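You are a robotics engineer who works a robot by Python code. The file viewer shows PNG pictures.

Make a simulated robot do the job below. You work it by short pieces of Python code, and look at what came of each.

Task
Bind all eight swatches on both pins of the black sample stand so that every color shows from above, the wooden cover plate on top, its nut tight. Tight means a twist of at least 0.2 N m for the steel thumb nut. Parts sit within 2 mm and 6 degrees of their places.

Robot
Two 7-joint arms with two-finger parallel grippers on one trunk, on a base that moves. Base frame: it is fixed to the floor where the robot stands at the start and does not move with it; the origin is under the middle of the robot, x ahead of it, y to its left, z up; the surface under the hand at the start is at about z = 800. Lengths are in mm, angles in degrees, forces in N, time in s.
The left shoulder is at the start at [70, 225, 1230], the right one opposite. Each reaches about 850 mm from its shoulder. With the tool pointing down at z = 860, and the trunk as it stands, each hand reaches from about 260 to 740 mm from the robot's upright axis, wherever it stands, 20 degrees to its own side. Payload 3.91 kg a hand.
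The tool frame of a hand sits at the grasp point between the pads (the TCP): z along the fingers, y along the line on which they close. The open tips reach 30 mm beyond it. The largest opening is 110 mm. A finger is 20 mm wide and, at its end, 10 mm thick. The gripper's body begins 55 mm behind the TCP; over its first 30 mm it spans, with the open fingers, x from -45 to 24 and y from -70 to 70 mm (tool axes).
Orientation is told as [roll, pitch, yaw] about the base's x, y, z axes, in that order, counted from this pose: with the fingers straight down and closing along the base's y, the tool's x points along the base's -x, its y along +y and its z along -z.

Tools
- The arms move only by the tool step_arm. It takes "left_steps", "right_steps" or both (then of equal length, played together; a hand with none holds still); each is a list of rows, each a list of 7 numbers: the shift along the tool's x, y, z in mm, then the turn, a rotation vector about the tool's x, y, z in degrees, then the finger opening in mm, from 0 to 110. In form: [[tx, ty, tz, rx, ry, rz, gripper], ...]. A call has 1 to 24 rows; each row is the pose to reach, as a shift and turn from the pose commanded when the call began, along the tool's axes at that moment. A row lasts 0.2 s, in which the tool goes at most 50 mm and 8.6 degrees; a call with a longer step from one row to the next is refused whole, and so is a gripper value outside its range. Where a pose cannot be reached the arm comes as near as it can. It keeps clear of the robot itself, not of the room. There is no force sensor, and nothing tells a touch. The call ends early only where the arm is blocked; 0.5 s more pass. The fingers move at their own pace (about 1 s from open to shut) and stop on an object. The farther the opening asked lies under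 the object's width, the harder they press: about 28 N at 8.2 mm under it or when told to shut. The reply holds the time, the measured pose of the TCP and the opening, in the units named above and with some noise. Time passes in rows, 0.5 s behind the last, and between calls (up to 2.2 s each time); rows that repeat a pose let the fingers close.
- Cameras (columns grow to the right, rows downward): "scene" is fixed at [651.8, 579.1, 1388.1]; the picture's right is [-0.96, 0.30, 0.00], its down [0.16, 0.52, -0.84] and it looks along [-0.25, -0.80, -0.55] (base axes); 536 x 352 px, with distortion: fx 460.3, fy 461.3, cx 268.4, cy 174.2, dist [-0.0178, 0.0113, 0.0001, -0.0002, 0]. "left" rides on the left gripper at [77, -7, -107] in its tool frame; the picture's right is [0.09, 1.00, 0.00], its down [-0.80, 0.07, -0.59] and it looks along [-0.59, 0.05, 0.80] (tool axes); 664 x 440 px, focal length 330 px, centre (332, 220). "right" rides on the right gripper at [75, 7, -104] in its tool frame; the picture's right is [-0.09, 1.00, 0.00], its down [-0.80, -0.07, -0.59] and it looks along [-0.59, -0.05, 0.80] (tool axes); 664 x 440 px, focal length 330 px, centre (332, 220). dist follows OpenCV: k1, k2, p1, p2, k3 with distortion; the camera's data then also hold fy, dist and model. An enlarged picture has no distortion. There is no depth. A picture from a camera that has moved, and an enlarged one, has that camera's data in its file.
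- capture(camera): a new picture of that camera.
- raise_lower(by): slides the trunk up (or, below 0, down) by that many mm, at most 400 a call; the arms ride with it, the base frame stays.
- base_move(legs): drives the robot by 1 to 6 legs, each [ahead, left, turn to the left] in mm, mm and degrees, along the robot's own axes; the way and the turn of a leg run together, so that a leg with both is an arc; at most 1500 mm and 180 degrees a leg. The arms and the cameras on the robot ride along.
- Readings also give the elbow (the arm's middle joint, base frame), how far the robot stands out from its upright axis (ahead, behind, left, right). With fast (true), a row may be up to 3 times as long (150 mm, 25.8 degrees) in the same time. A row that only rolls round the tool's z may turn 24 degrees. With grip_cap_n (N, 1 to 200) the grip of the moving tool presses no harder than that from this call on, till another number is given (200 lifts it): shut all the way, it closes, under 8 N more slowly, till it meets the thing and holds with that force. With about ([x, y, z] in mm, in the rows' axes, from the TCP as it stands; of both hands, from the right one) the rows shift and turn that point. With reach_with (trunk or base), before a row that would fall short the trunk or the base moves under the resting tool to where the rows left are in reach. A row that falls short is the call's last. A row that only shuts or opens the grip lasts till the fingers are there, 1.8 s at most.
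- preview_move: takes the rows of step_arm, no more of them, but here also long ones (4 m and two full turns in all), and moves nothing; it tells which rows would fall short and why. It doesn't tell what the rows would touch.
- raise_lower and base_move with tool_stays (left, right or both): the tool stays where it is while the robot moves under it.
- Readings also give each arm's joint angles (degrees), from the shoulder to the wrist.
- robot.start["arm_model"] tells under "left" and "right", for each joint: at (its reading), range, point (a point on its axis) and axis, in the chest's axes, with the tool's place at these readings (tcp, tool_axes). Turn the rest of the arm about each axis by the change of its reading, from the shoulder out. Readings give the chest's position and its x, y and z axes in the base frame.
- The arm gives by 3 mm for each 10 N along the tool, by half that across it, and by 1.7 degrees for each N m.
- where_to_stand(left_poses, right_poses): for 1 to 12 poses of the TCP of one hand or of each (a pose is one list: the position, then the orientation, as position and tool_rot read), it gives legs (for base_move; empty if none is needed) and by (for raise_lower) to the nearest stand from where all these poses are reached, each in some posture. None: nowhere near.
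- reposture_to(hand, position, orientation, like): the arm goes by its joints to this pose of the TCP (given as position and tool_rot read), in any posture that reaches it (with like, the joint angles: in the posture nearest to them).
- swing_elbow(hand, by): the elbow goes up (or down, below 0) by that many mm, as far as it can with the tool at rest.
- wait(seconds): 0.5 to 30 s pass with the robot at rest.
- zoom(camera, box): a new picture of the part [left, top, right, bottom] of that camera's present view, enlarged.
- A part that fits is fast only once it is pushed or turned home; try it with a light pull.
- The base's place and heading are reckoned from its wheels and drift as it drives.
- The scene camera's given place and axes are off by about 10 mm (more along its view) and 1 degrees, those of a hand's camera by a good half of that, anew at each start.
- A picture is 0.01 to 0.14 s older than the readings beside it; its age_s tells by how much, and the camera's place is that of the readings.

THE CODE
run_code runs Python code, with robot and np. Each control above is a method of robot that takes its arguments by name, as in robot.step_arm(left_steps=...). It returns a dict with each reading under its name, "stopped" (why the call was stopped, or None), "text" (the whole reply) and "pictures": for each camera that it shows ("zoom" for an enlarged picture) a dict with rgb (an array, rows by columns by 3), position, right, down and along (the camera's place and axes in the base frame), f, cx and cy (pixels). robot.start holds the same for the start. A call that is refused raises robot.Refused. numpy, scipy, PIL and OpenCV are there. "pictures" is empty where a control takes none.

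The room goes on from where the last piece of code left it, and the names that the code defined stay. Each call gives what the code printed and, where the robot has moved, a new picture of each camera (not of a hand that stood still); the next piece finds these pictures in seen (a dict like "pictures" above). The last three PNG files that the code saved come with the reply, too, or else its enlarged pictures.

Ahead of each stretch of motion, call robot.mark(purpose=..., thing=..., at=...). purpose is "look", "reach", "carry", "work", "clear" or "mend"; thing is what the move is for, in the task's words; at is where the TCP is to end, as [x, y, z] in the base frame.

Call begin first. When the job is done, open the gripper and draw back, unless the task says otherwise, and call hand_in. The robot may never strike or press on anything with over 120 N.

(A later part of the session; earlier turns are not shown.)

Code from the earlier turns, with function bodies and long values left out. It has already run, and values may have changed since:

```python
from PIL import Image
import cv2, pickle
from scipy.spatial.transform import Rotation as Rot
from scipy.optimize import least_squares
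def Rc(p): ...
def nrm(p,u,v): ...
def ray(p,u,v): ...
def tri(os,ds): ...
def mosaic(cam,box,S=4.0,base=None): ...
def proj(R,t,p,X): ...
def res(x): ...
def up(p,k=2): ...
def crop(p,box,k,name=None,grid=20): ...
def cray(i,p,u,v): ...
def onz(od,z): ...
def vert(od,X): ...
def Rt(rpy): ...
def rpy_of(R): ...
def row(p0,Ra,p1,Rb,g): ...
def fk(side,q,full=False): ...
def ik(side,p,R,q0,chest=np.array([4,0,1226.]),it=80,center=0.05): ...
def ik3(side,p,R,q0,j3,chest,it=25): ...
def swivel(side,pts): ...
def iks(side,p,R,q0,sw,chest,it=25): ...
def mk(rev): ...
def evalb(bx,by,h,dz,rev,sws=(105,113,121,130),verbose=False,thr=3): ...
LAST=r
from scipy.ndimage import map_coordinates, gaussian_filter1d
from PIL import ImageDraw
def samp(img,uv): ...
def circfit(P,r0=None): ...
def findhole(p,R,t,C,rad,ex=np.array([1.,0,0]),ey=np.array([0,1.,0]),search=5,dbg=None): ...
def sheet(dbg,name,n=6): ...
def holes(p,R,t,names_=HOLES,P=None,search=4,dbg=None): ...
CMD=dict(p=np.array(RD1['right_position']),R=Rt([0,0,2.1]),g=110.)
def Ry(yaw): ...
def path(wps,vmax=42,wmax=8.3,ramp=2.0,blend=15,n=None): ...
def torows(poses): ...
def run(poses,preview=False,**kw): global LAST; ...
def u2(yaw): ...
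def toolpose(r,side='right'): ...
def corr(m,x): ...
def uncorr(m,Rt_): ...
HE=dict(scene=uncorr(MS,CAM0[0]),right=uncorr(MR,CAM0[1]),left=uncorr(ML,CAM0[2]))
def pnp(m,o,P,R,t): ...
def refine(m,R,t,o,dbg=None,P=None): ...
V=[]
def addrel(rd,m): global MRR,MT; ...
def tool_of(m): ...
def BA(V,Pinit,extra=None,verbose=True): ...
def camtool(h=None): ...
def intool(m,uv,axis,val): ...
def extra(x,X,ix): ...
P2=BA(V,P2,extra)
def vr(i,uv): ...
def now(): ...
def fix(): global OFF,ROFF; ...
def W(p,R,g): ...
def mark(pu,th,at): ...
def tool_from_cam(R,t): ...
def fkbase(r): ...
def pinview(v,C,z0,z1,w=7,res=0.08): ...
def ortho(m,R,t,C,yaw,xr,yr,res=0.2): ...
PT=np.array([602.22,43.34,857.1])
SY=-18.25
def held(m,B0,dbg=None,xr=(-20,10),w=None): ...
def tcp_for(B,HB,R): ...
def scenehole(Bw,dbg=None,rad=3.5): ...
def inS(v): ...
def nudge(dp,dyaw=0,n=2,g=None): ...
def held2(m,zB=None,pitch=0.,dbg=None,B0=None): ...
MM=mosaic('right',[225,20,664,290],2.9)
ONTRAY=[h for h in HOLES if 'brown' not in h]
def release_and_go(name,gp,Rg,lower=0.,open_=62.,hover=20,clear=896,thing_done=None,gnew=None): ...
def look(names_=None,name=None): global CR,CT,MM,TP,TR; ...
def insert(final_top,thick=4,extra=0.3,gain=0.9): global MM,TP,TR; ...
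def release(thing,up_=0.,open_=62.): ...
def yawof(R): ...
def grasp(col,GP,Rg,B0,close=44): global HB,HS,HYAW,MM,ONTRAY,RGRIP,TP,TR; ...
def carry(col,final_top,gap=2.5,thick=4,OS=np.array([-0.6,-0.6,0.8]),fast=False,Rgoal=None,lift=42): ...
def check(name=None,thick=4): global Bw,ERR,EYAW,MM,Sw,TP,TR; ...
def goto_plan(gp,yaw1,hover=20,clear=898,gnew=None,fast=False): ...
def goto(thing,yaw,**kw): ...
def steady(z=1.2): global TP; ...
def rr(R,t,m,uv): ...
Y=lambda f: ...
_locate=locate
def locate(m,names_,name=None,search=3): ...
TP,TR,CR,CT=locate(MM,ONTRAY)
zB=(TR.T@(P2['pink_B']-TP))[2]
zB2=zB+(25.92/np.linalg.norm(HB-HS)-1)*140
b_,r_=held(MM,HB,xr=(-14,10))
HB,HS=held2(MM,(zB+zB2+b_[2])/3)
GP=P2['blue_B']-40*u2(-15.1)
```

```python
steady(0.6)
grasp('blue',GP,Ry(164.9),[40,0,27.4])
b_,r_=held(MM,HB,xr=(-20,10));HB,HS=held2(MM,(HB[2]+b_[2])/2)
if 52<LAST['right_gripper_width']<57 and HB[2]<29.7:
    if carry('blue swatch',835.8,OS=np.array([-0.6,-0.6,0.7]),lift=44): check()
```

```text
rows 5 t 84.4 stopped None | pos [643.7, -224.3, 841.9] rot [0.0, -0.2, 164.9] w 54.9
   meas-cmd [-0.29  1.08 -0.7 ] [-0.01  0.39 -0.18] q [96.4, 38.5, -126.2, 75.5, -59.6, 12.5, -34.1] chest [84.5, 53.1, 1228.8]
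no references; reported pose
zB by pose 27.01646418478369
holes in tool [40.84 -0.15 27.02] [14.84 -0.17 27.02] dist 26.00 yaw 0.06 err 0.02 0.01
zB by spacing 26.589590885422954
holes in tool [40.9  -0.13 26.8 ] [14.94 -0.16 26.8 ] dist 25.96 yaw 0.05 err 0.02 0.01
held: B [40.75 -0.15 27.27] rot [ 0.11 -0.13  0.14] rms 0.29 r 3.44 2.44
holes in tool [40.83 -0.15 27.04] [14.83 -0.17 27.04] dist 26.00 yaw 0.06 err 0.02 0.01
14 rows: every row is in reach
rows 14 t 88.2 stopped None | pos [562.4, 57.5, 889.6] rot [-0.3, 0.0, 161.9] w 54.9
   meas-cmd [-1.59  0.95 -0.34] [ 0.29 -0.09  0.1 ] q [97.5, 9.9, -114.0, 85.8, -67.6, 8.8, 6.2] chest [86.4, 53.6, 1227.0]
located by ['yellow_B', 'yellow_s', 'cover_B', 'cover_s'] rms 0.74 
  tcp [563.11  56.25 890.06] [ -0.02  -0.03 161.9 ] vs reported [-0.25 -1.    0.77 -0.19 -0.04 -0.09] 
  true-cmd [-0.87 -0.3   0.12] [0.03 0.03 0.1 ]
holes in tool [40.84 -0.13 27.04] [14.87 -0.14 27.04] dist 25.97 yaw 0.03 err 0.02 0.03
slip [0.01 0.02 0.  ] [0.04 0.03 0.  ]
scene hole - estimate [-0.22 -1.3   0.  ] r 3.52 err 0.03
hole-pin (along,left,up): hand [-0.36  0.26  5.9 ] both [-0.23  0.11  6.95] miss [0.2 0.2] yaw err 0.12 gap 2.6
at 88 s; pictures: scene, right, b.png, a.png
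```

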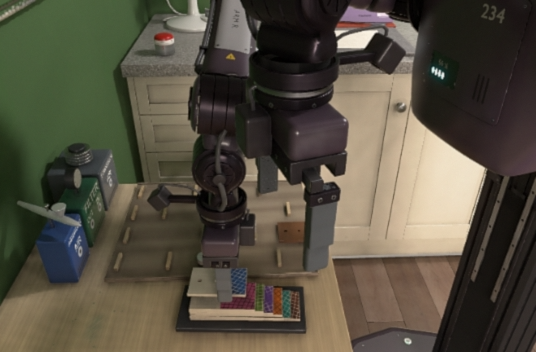

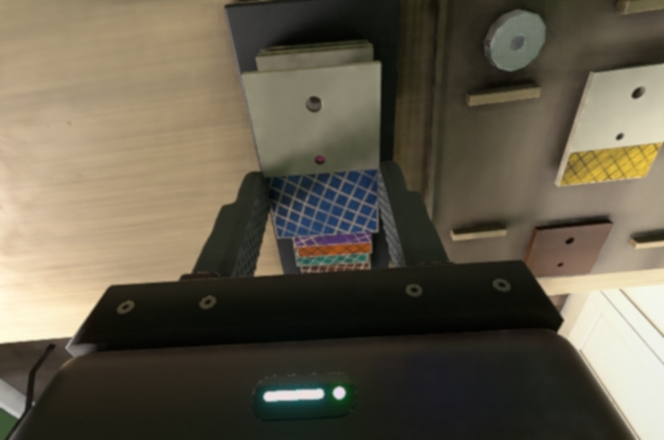

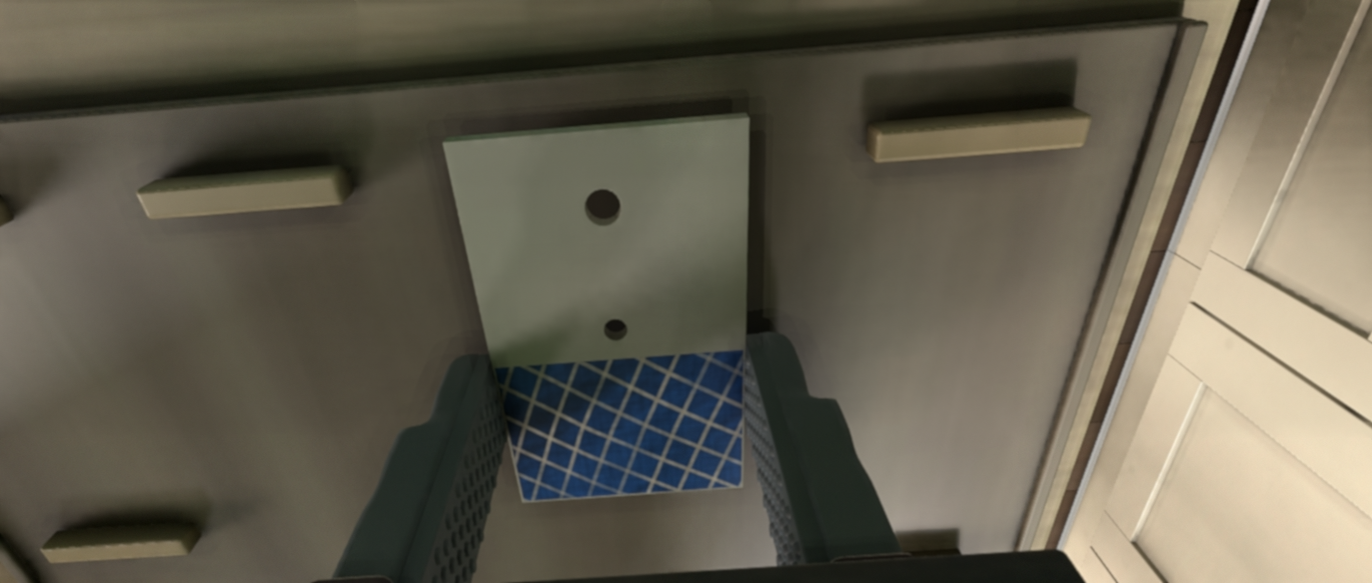

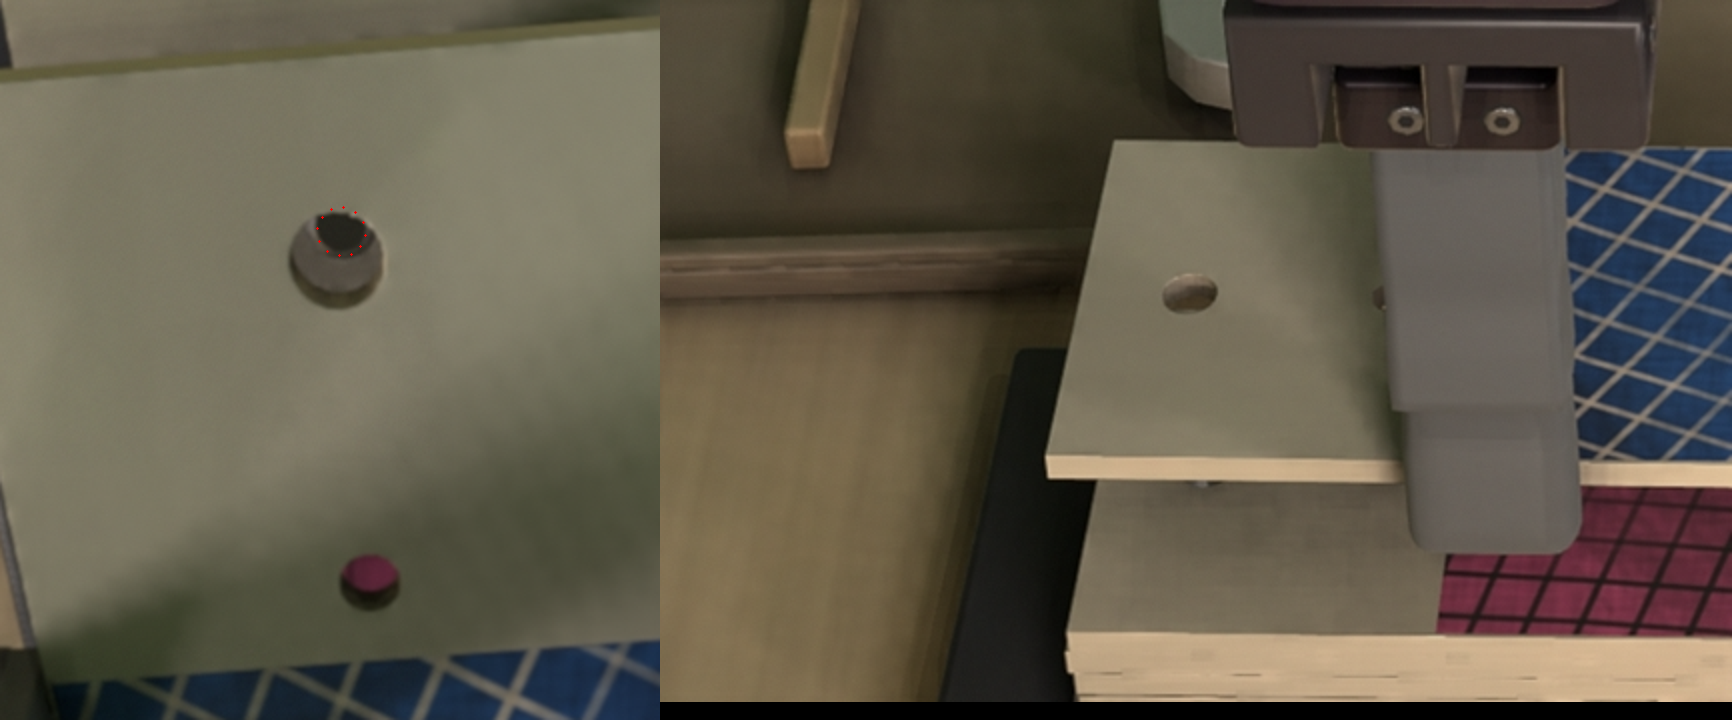

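```python
MH_blue=MM;POSE_blue=(TP.copy(),TR.copy())
insert(835.8,extra=-1.0)
```

```text
rows 9 t 90.2 stopped None | pos [562.8, 56.7, 863.5] rot [-0.1, 0.1, 161.6] w 54.9
   meas-cmd [-1.39  0.28  0.5 ] [ 0.06 -0.13 -0.1 ] q [94.6, 9.2, -115.4, 83.8, -65.6, 6.9, 5.6] chest [86.4, 53.9, 1227.1]
located by ['yellow_s', 'cover_B', 'cover_s'] rms 0.52 
  tcp [563.2   55.6  864.95] [ -0.21   0.01 161.56] vs reported [ 0.86  0.19  0.21  0.01  0.06 -0.01] 
  true-cmd [-0.99 -0.82  1.95] [ 0.19 -0.07 -0.14]
top of held plate above its place: 2.1
at 90 s; pictures: scene, right, a.png
```

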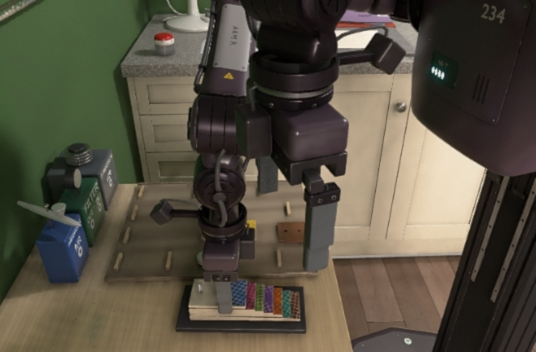

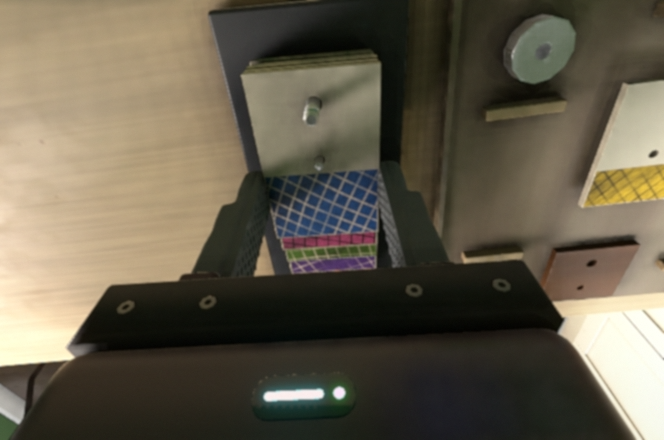

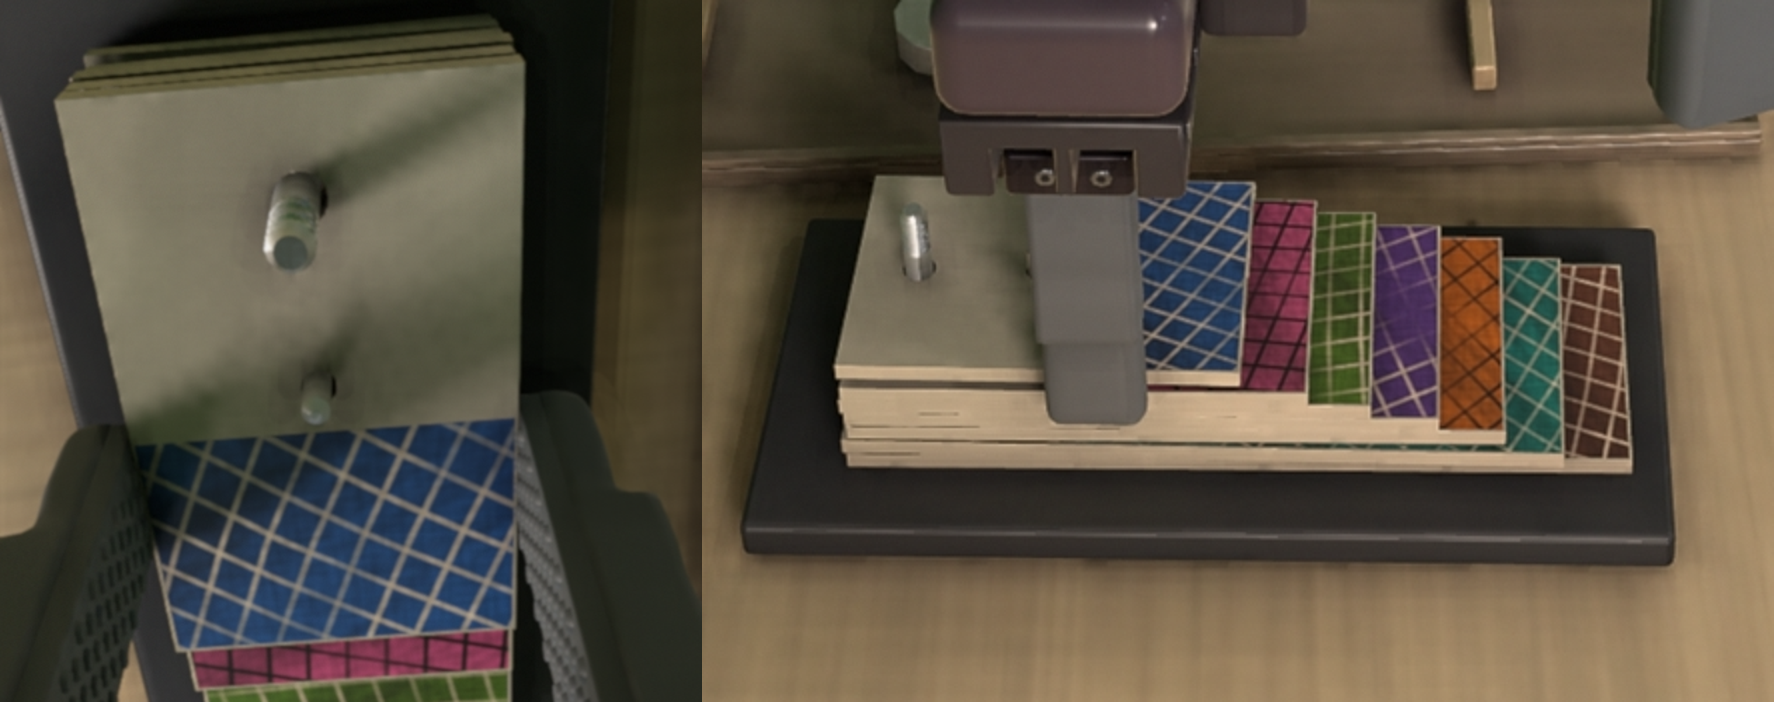

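```python
release('blue swatch')
OFF=np.array([-0.6,-1.0,1.0])
GP=P2['yellow_B']-35*u2(-15.09);GP[2]=843.2
goto('yellow swatch',164.91)
```

```text
rows 1 t 91.2 stopped None | pos [564.6, 56.1, 863.6] rot [0.3, 0.0, 161.6] w 61.8
   meas-cmd [ 0.41 -0.32  0.6 ] [-0.28  0.09 -0.1 ] q [94.5, 8.9, -115.6, 83.3, -65.8, 7.0, 5.5] chest [86.4, 53.7, 1227.0]
9 rows: every row is in reach
rows 9 t 94.0 stopped None | pos [492.2, -111.0, 863.3] rot [0.2, -0.4, 164.7] w 61.8
   meas-cmd [ 0.44 -1.15  1.1 ] [-0.09  0.44 -0.21] q [100.4, 41.3, -123.0, 113.6, -63.2, -2.8, -3.3] chest [85.4, 53.5, 1229.1]
located by ['yellow_B', 'yellow_s', 'cover_B'] rms 1.09 
  tcp [ 492.01 -111.78  863.83] [  0.38  -0.43 164.69] vs reported [ 0.31 -1.94  0.83 -0.01  0.11 -0.02] 
  true-cmd [ 0.26 -1.93  1.63] [-0.25  0.51 -0.22]
grasp - tcp [ -0.86   0.93 -20.63]
at 94 s; pictures: scene, right, b.png
```

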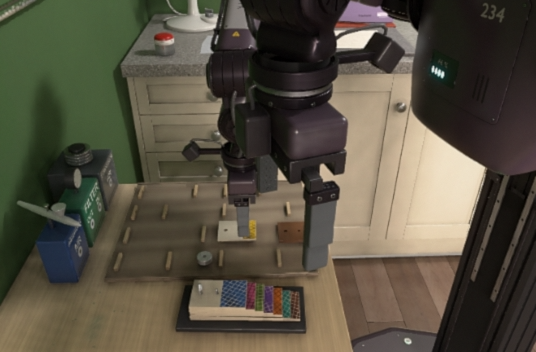

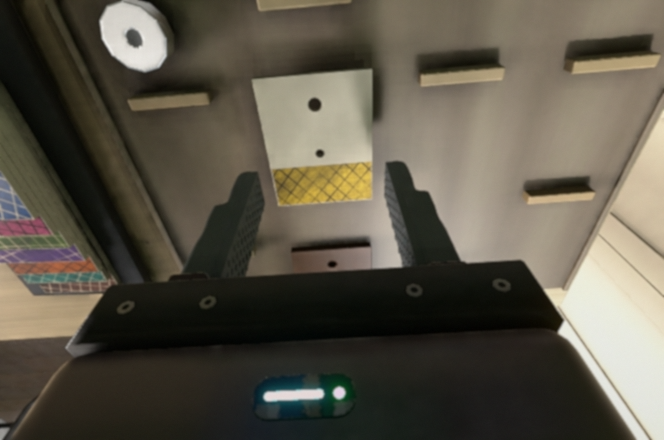

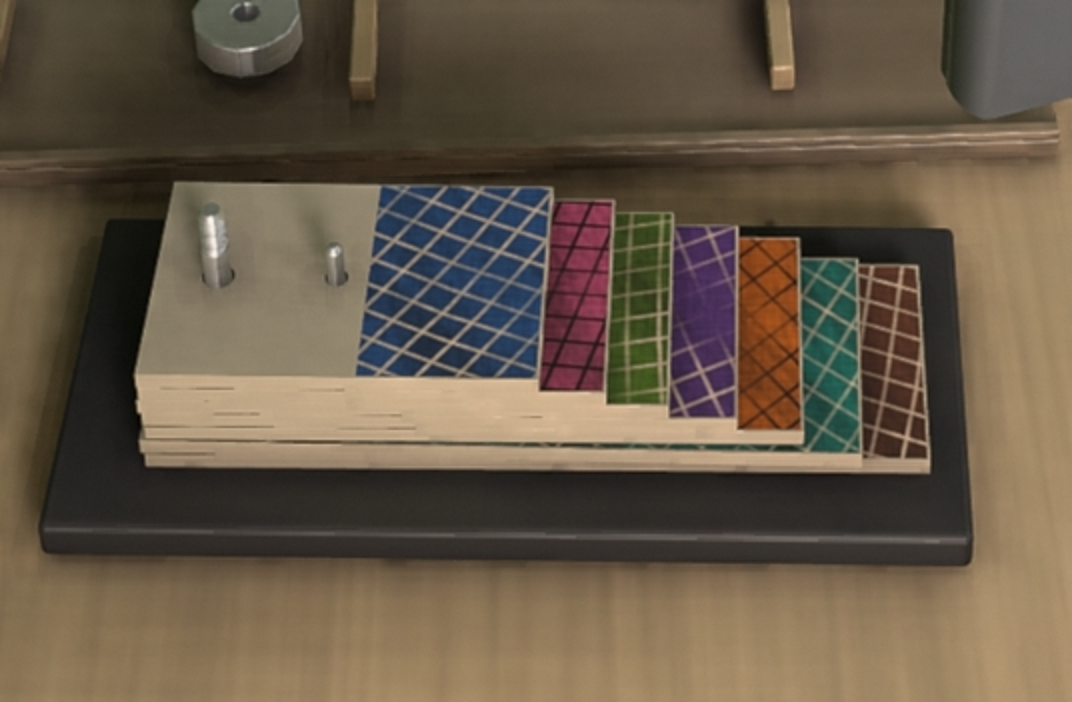

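```python
MY=MM;POSE_Y=(CR.copy(),CT.copy())
steady(1.0)
grasp('yellow',GP,Ry(164.91),[35,0,27.4])
b_,r_=held(MM,HB,xr=(-18,10));HB,HS=held2(MM,(HB[2]+b_[2])/2)
if 52<LAST['right_gripper_width']<57 and HB[2]<29.7:
    if carry('yellow swatch',839.8,gap=2.0,OS=np.array([-0.6,-0.6,0.7]),lift=46): check()
```

```text
rows 5 t 95.9 stopped None | pos [490.0, -108.5, 844.3] rot [-0.1, 0.0, 165.2] w 55.0
   meas-cmd [-0.9   0.41  2.1 ] [-0.08  0.33  0.14] q [97.7, 40.8, -123.9, 112.4, -60.8, -5.4, -4.6] chest [85.4, 53.5, 1229.1]
no references; reported pose
zB by pose 27.342230387897516
holes in tool [36.47  0.06 27.34] [10.66 -0.1  27.34] dist 25.81 yaw 0.35 err 0.02 0.02
zB by spacing 27.915397378440918
holes in tool [36.38  0.04 27.63] [10.51 -0.12 27.63] dist 25.87 yaw 0.36 err 0.02 0.01
held: B [35.93 -0.03 28.94] rot [-0.23 -0.45  0.34] rms 0.19 r 3.41 2.41
holes in tool [36.15 -0.   28.28] [10.17 -0.16 28.28] dist 25.99 yaw 0.36 err 0.02 0.01
11 rows: every row is in reach
rows 11 t 99.1 stopped None | pos [568.7, 56.2, 891.5] rot [0.2, -0.3, 162.2] w 55.0
   meas-cmd [0.29 1.15 0.82] [-0.1   0.35  0.09] q [97.3, 9.5, -114.2, 84.0, -67.9, 9.6, 4.7] chest [85.4, 53.6, 1231.2]
located by ['cover_B', 'cover_s'] rms 0.21 
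  tcp [568.2   54.76 891.6 ] [  0.27  -0.3  162.3 ] vs reported [ 0.01 -0.2   0.04 -0.02  0.01  0.05] 
  true-cmd [-0.21 -0.29  0.92] [-0.17  0.37  0.19]
holes in tool [36.17 -0.01 28.28] [10.04 -0.17 28.28] dist 26.13 yaw 0.35 err 0.02 0.06
slip [ 0.02 -0.01  0.  ] [-0.12 -0.01  0.  ]
scene hole - estimate [ 0.13 -0.66  0.  ] r 3.47 err 0.04
hole-pin (along,left,up): hand [0.14 0.41 6.03] both [0.34 0.38 6.6 ] miss [0. 0.] yaw err 0.20 gap 2.4
at 99 s; pictures: scene, right, b.png, a.png
```

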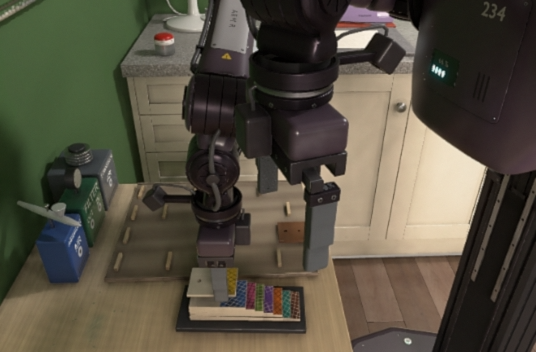

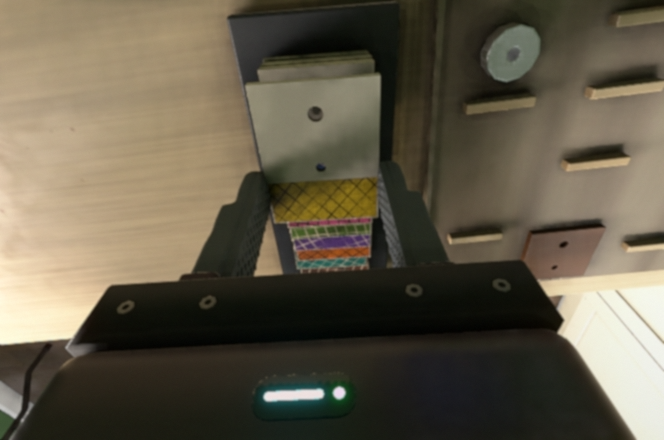

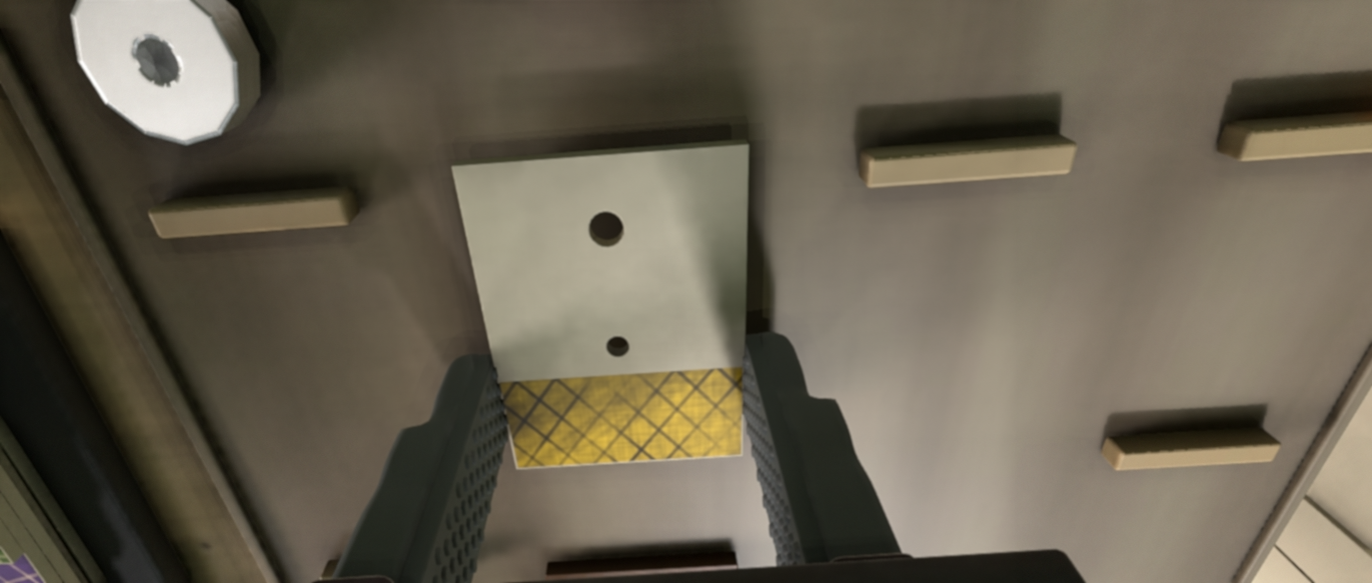

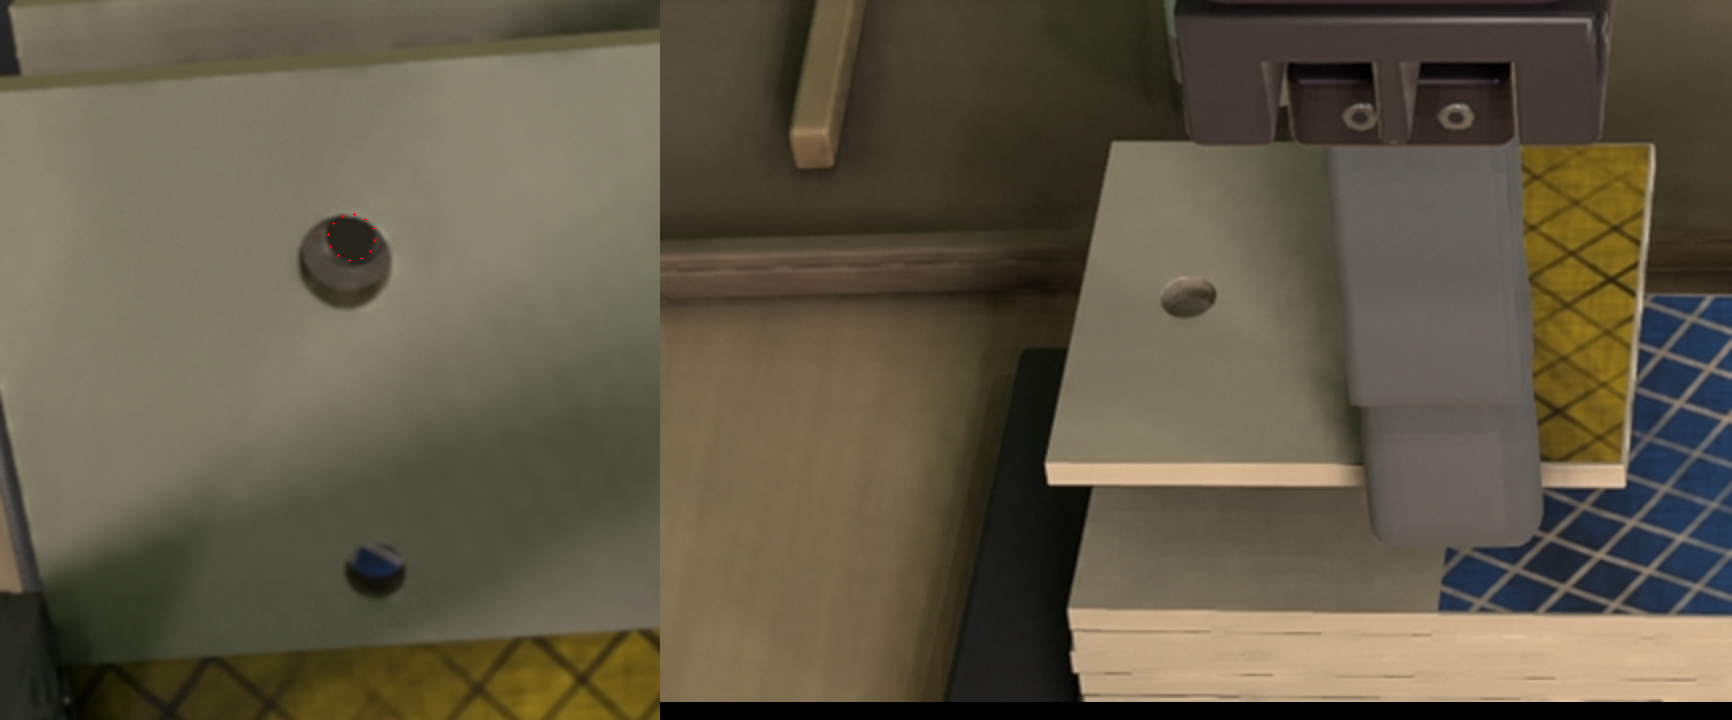

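```python
MH_y=MM;POSE_y=(TP.copy(),TR.copy())
insert(839.8,extra=-0.2)
```

```text
rows 8 t 101.1 stopped None | pos [567.1, 56.1, 868.0] rot [0.1, -0.2, 161.9] w 55.0
   meas-cmd [-1.    1.22  0.85] [-0.03  0.22 -0.05] q [94.7, 8.9, -115.4, 82.6, -66.0, 7.7, 4.4] chest [85.5, 53.9, 1231.3]
located by ['cover_B', 'cover_s'] rms 0.25 
  tcp [567.15  54.35 868.86] [  0.1   -0.2  161.96] vs reported [-0.04  0.32 -0.06  0.03  0.01 -0.04] 
  true-cmd [-0.95 -0.53  1.71] [-0.03  0.22  0.01]
top of held plate above its place: 0.7
at 101 s; pictures: scene, right, a.png
```

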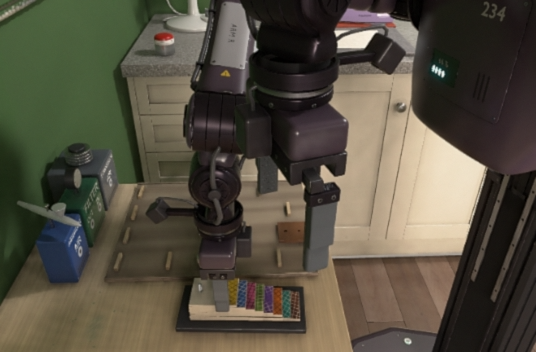

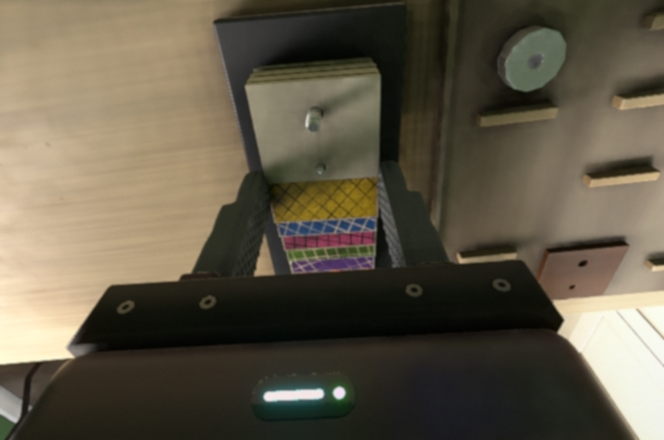

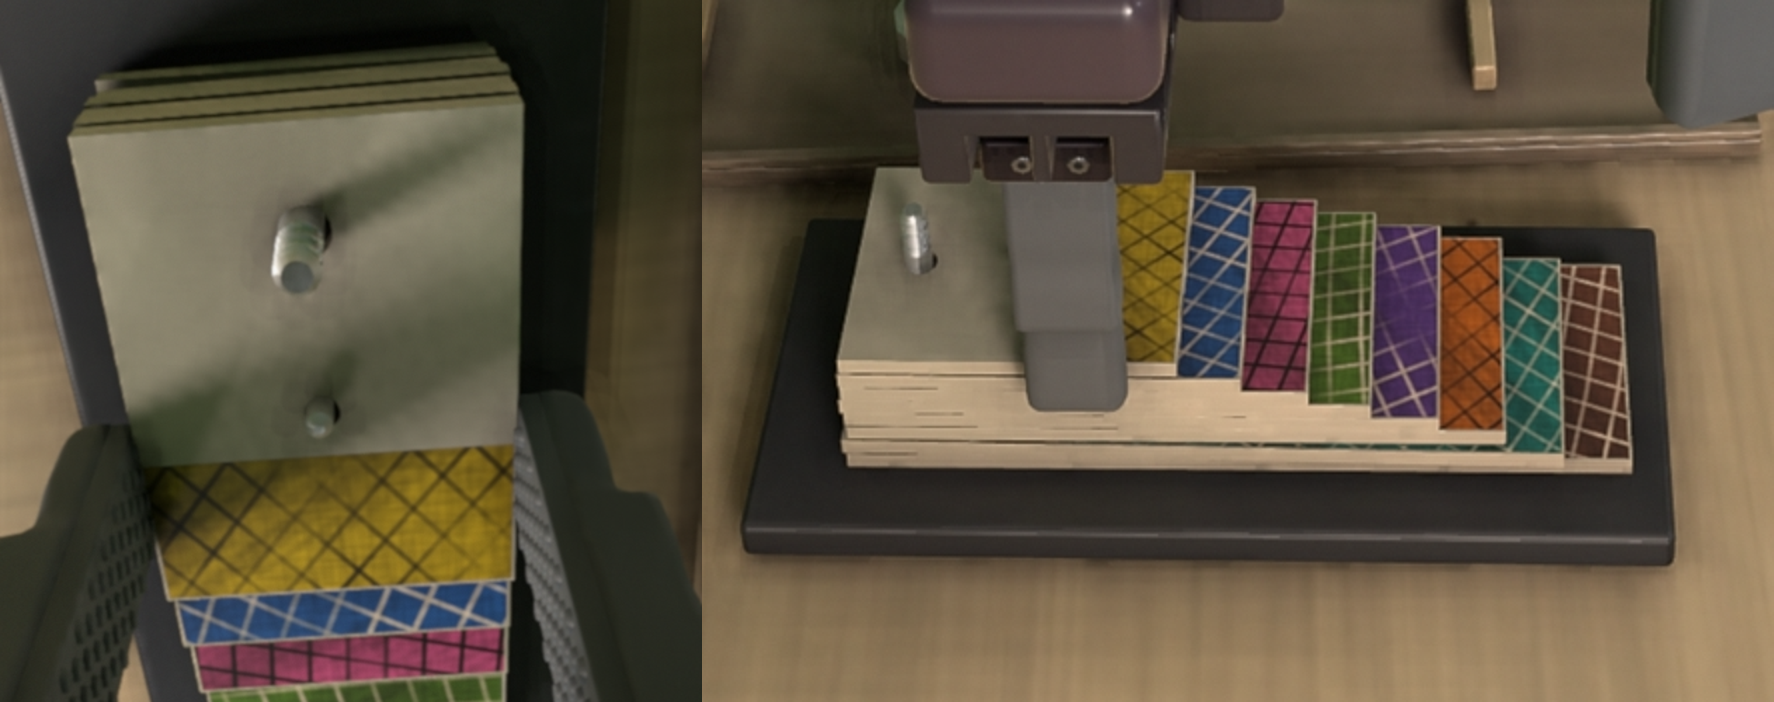

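```python
release('yellow swatch')
OFF=np.array([-0.6,-1.0,1.0])
GP=P2['cover_B']-27*u2(-15.16);GP[2]=837.7
goto('wooden cover plate',164.84,hover=22)
Image.fromarray(MM['rgb']).save('a.png')
```

```text
rows 1 t 101.8 stopped None | pos [567.6, 54.3, 867.2] rot [0.2, -0.3, 161.9] w 62.0
   meas-cmd [-0.5  -0.58  0.05] [-0.1   0.35 -0.05] q [94.6, 9.0, -115.5, 82.7, -66.0, 7.7, 4.4] chest [85.4, 53.4, 1231.2]
11 rows: every row is in reach
rows 11 t 105.0 stopped None | pos [388.2, -80.7, 859.0] rot [0.0, -0.1, 164.7] w 62.0
   meas-cmd [-0.18  1.05  0.3 ] [ 0.03  0.1  -0.14] q [97.1, 39.7, -122.6, 131.0, -64.6, -13.7, 14.0] chest [83.9, 51.9, 1227.3]
located by ['cover_B', 'cover_s'] rms 0.70 
  tcp [387.63 -83.12 859.56] [ -0.05  -0.2  164.74] vs reported [ 0.96 -0.68 -0.03 -0.02 -0.01 -0.02] 
  true-cmd [-0.75 -1.37  0.86] [ 0.1   0.18 -0.1 ]
grasp - tcp [  0.15   0.37 -21.86]
at 105 s; pictures: scene, right, b.png, a.png
```

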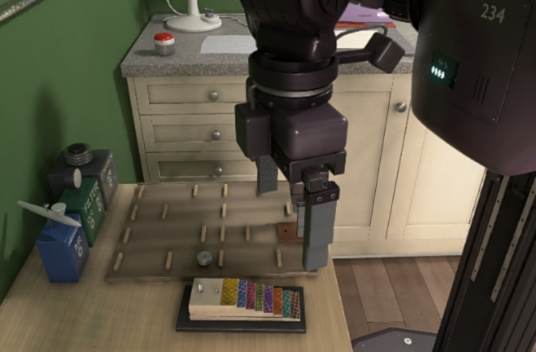

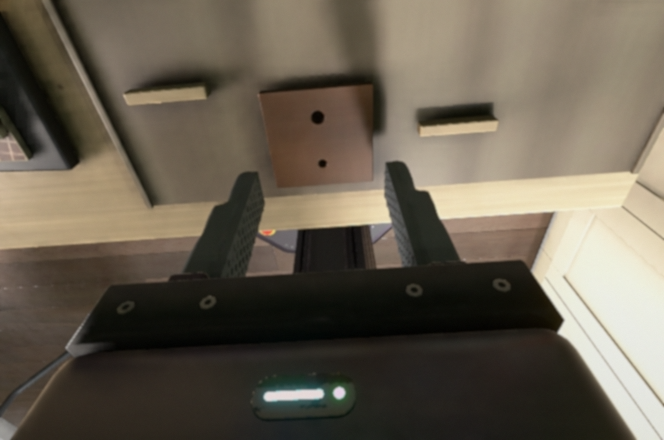

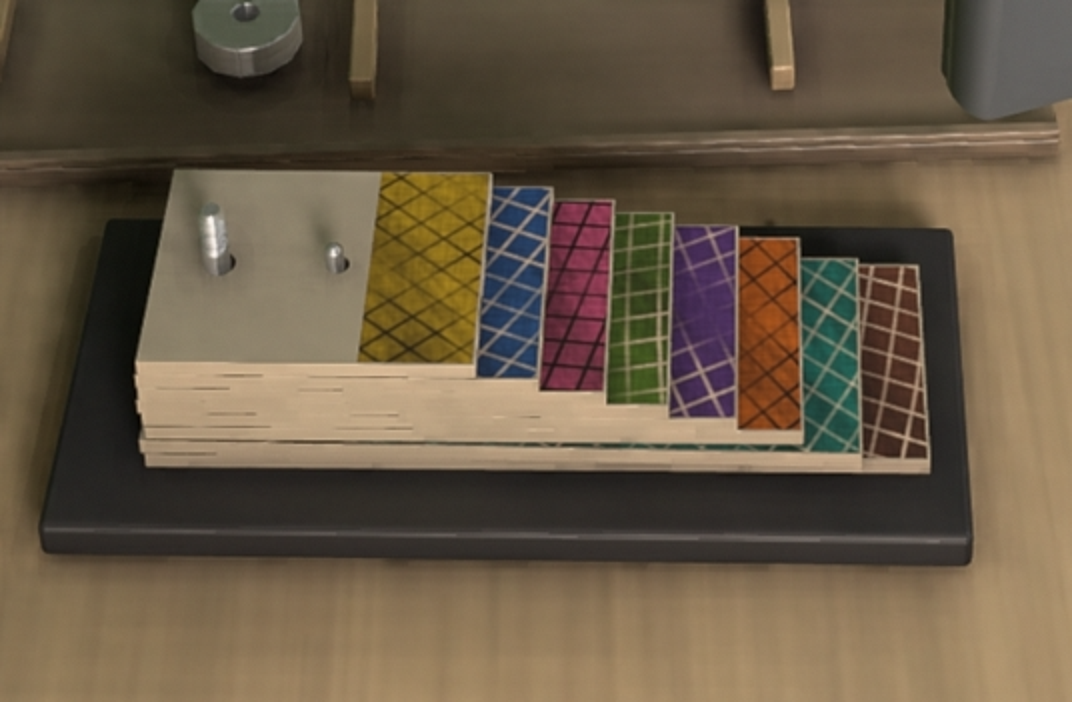

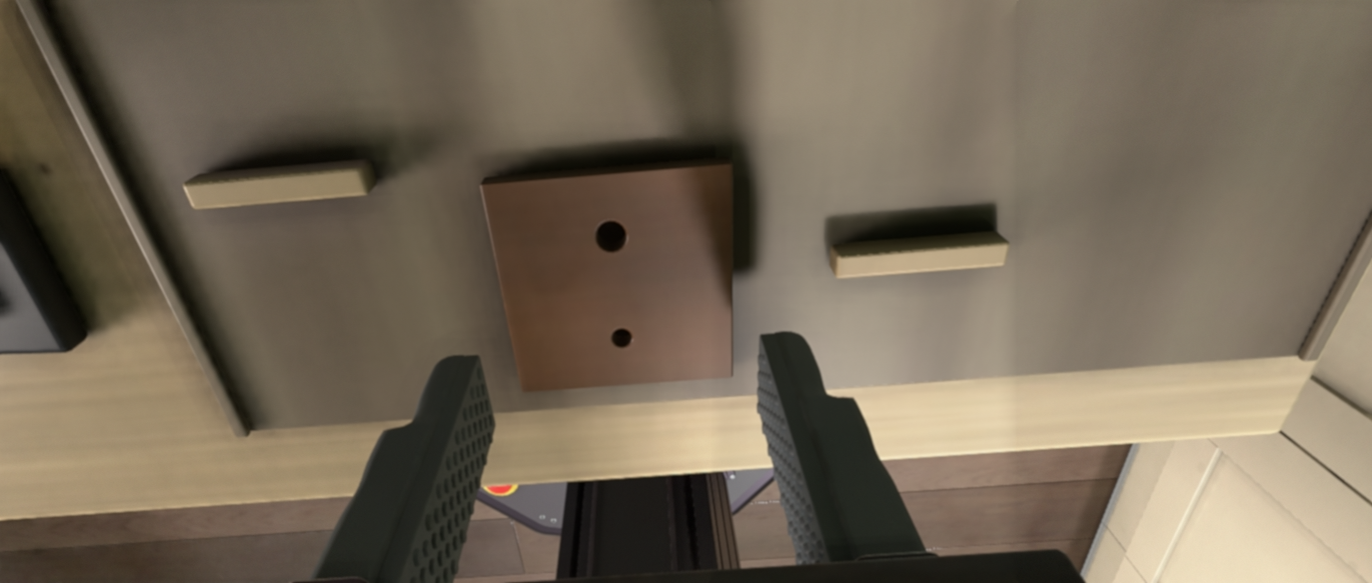

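```python
def stackcheck(name='a.png'):
    m=mosaic('scene',[180,268,312,330],6)
    Rs,ts=V[0]['pose'];ims=[]
    for k,c in enumerate('brown teal orange purple green pink blue yellow'.split()):
        L=170-14.07*k;z=807.8+4*(k+1);xe=-(L-13.7)
        I,xs,ys=ortho(m,Rs,ts,np.array([PT[0],PT[1],z]),SY,(xe-5,xe+13),(-36,36),0.1)
        J=I[(xs>xe+2)&(xs<xe+10)].mean(0);d=np.linalg.norm(gaussian_filter1d(J,2,axis=0,order=1),axis=1)
        a=(ys>24.5)&(ys<31);b=(ys<-24.5)&(ys>-31)
        print(c,'edges at its free end',ys[a][d[a].argmax()].round(2),ys[b][d[b].argmax()].round(2))
        im=Image.fromarray(I.clip(0,255).astype(np.uint8));dr=ImageDraw.Draw(im)
        for y in(28,-28): dr.line([(36-y)/0.1,0,(36-y)/0.1,40],fill='red')
        dr.line([340,130,380,130],fill='red');ims.append(im)
    sheet(ims,name,2);return m
mS=stackcheck();Image.fromarray(mS['rgb']).resize((1584,744),Image.BICUBIC).save('b.png')
```

```text
brown edges at its free end 30.8 -28.7
teal edges at its free end 28.9 -26.7
orange edges at its free end 30.1 -29.2
purple edges at its free end 26.6 -28.9
green edges at its free end 26.7 -28.2
pink edges at its free end 26.8 -28.0
blue edges at its free end 27.0 -28.6
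yellow edges at its free end 26.8 -28.8
at 105 s; pictures: a.png, b.png
```

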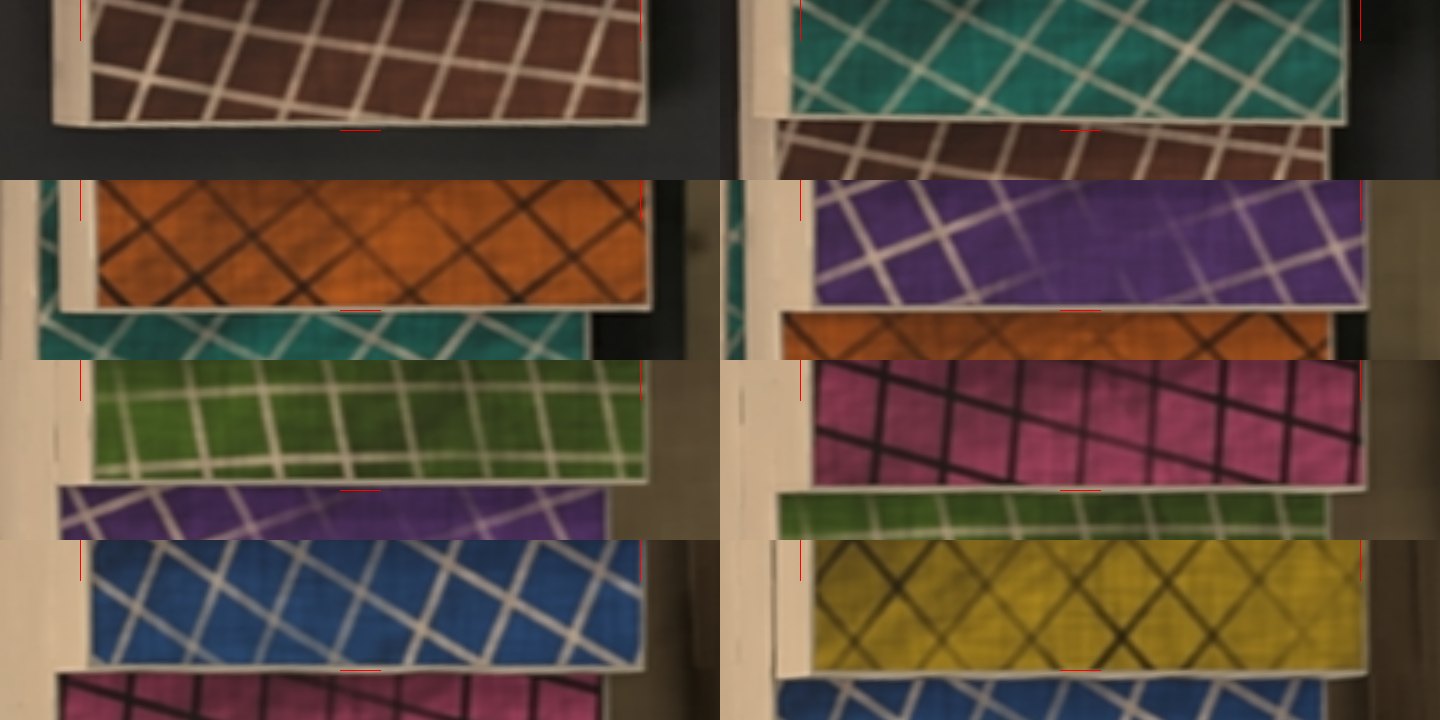

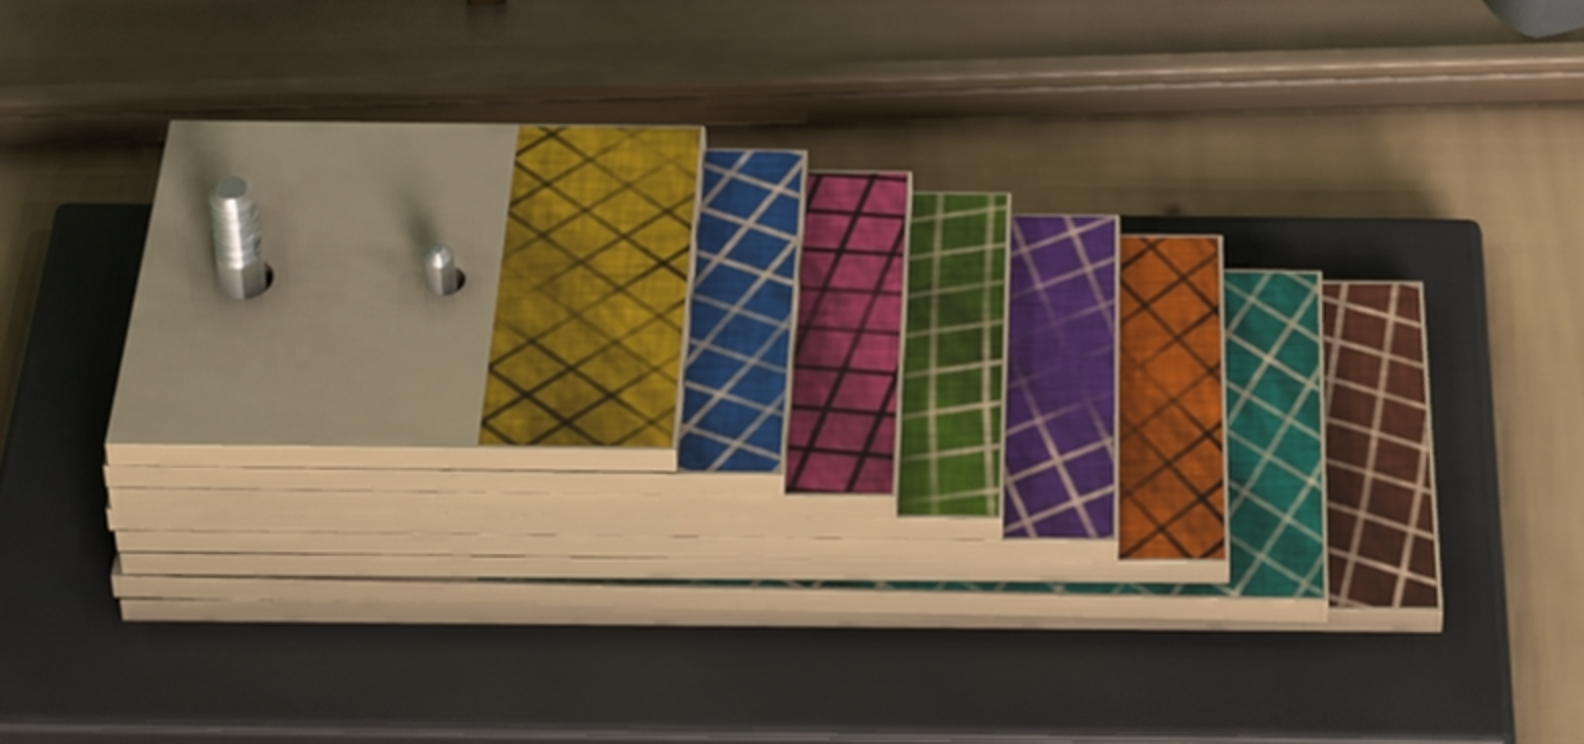

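```python
def campose(p,R):
    Rct,tct=camtool();return R@Rct,p+R@tct
REFM=MH_blue;REFP=campose(*POSE_blue)
def refpt(uv,z):
    u=((uv[0]-225)*2.9,(uv[1]-20)*2.9);return onz((REFP[1],REFP[0]@np.r_[nrm(REFM,*u),1]),z)
PATCH=[refpt((474,99),811.7),refpt((536,93),811.7),refpt((456,237),811.7),refpt((503,233),811.7),refpt((638,242),811.7)]
def shift(m,R,t,C,mref,Rr,tr,half=7,srch=3,res=0.15):
    A,_,_=ortho(mref,Rr,tr,C,0,(-half,half),(-half,half),res);k=int(srch/res)
    B,_,_=ortho(m,R,t,C,0,(-half-k*res,half+k*res),(-half-k*res,half+k*res),res)
    def gr(I):
        g=cv2.GaussianBlur(np.log(I.mean(2)+8),(0,0),1.5);return np.dstack([cv2.Sobel(g,cv2.CV_32F,1,0),cv2.Sobel(g,cv2.CV_32F,0,1)])
    S=cv2.matchTemplate(gr(B),gr(A),cv2.TM_CCORR_NORMED);iy,ix=np.unravel_index(S.argmax(),S.shape)
    if not(0<iy<S.shape[0]-1 and 0<ix<S.shape[1]-1): return None,0
    sub=lambda a,b,c:0.5*(a-c)/(a-2*b+c)
    y=iy+sub(*S[iy-1:iy+2,ix]);x=ix+sub(*S[iy,ix-1:ix+2])
    return np.array([-(y-k)*res,-(x-k)*res,0]),S.max()
def locate2(m,patches,extra_pts=(),verbose=True):
    R,t=corr(m,HE['right']);p0_,Rt0=tool_of(m);H,Wd=m['rgb'].shape[:2]
    for it in range(2):
        X=[];U=[];sc=[]
        for C,mref,(Rr,tr) in patches:
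            u=proj(R,t,m,C)[0]
            if not(25<u[0]<Wd-25 and 25<u[1]<H-25): continue
            d,s_=shift(m,R,t,C,mref,Rr,tr)
            if d is not None and s_>0.55: X.append(C);U.append(proj(R,t,m,C+d)[0]);sc.append(round(float(s_),2))
        for C,u in extra_pts: X.append(C);U.append(u)
        if not X: print('no references');return p0_,Rt0,R,t
        X=np.array(X);U=np.array(U)
        f=lambda x:campose(p0_+x[:3],Rot.from_rotvec(x[3:],degrees=True).as_matrix()@Rt0)
        s=least_squares(lambda x:np.r_[(proj(*f(x),m,X)-U).ravel()/0.6,x[:3]/0.6,x[3:]/0.13],np.zeros(6),loss='soft_l1',f_scale=2);R,t=f(s.x)
    p,RR=tool_from_cam(R,t)
    if verbose: print('patches',sc,'rms %.2f'%np.sqrt(np.mean(s.fun**2)),'tcp',p,rpy_of(RR),'vs reported',s.x,'true-cmd',p-CMD['p'])
    return p,RR,R,t
PATCHES=[(C,REFM,REFP) for C in PATCH]+[(np.r_[P2['nut'][:2]+d,817.9],REFM,REFP) for d in([-9,0],[0,-9])]
print(POSE_y[0]);locate2(MH_y,PATCHES)
steady(1.0)
grasp('cover',GP,Ry(164.84),[27,0,28])
b_,r_=held(MM,HB,xr=(-12,10))
```

```text
[568.2   54.76 891.6 ]
patches [0.96, 0.95, 0.98, 0.97, 0.96, 0.97, 0.95] rms 0.31 tcp [568.52  54.75 891.61] [  0.3   -0.31 162.25] vs reported [ 0.33 -0.21  0.05 -0.04  0.03 -0.  ] true-cmd [180.15 136.5   32.91]
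rows 5 t 106.6 stopped None | pos [386.9, -82.4, 836.5] rot [0.0, -0.1, 164.7] w 54.9
   meas-cmd [-1.62 -1.02 -0.2 ] [ 0.09  0.22 -0.21] q [93.8, 38.8, -124.2, 128.3, -62.2, -16.7, 11.7] chest [83.9, 51.9, 1227.3]
no references; reported pose
zB by pose 27.6871132866562
holes in tool [27.61 -0.42 27.69] [ 1.68 -0.29 27.69] dist 25.93 yaw -0.29 err 0.04 0.03
zB by spacing 27.64108944907722
holes in tool [27.62 -0.42 27.66] [ 1.69 -0.29 27.66] dist 25.92 yaw -0.30 err 0.03 0.03
held: B [27.16 -0.32 28.82] rot [-0.31 -0.6   0.09] rms 2.06 r 3.57 2.57
at 107 s; pictures: scene, right, b.png
```

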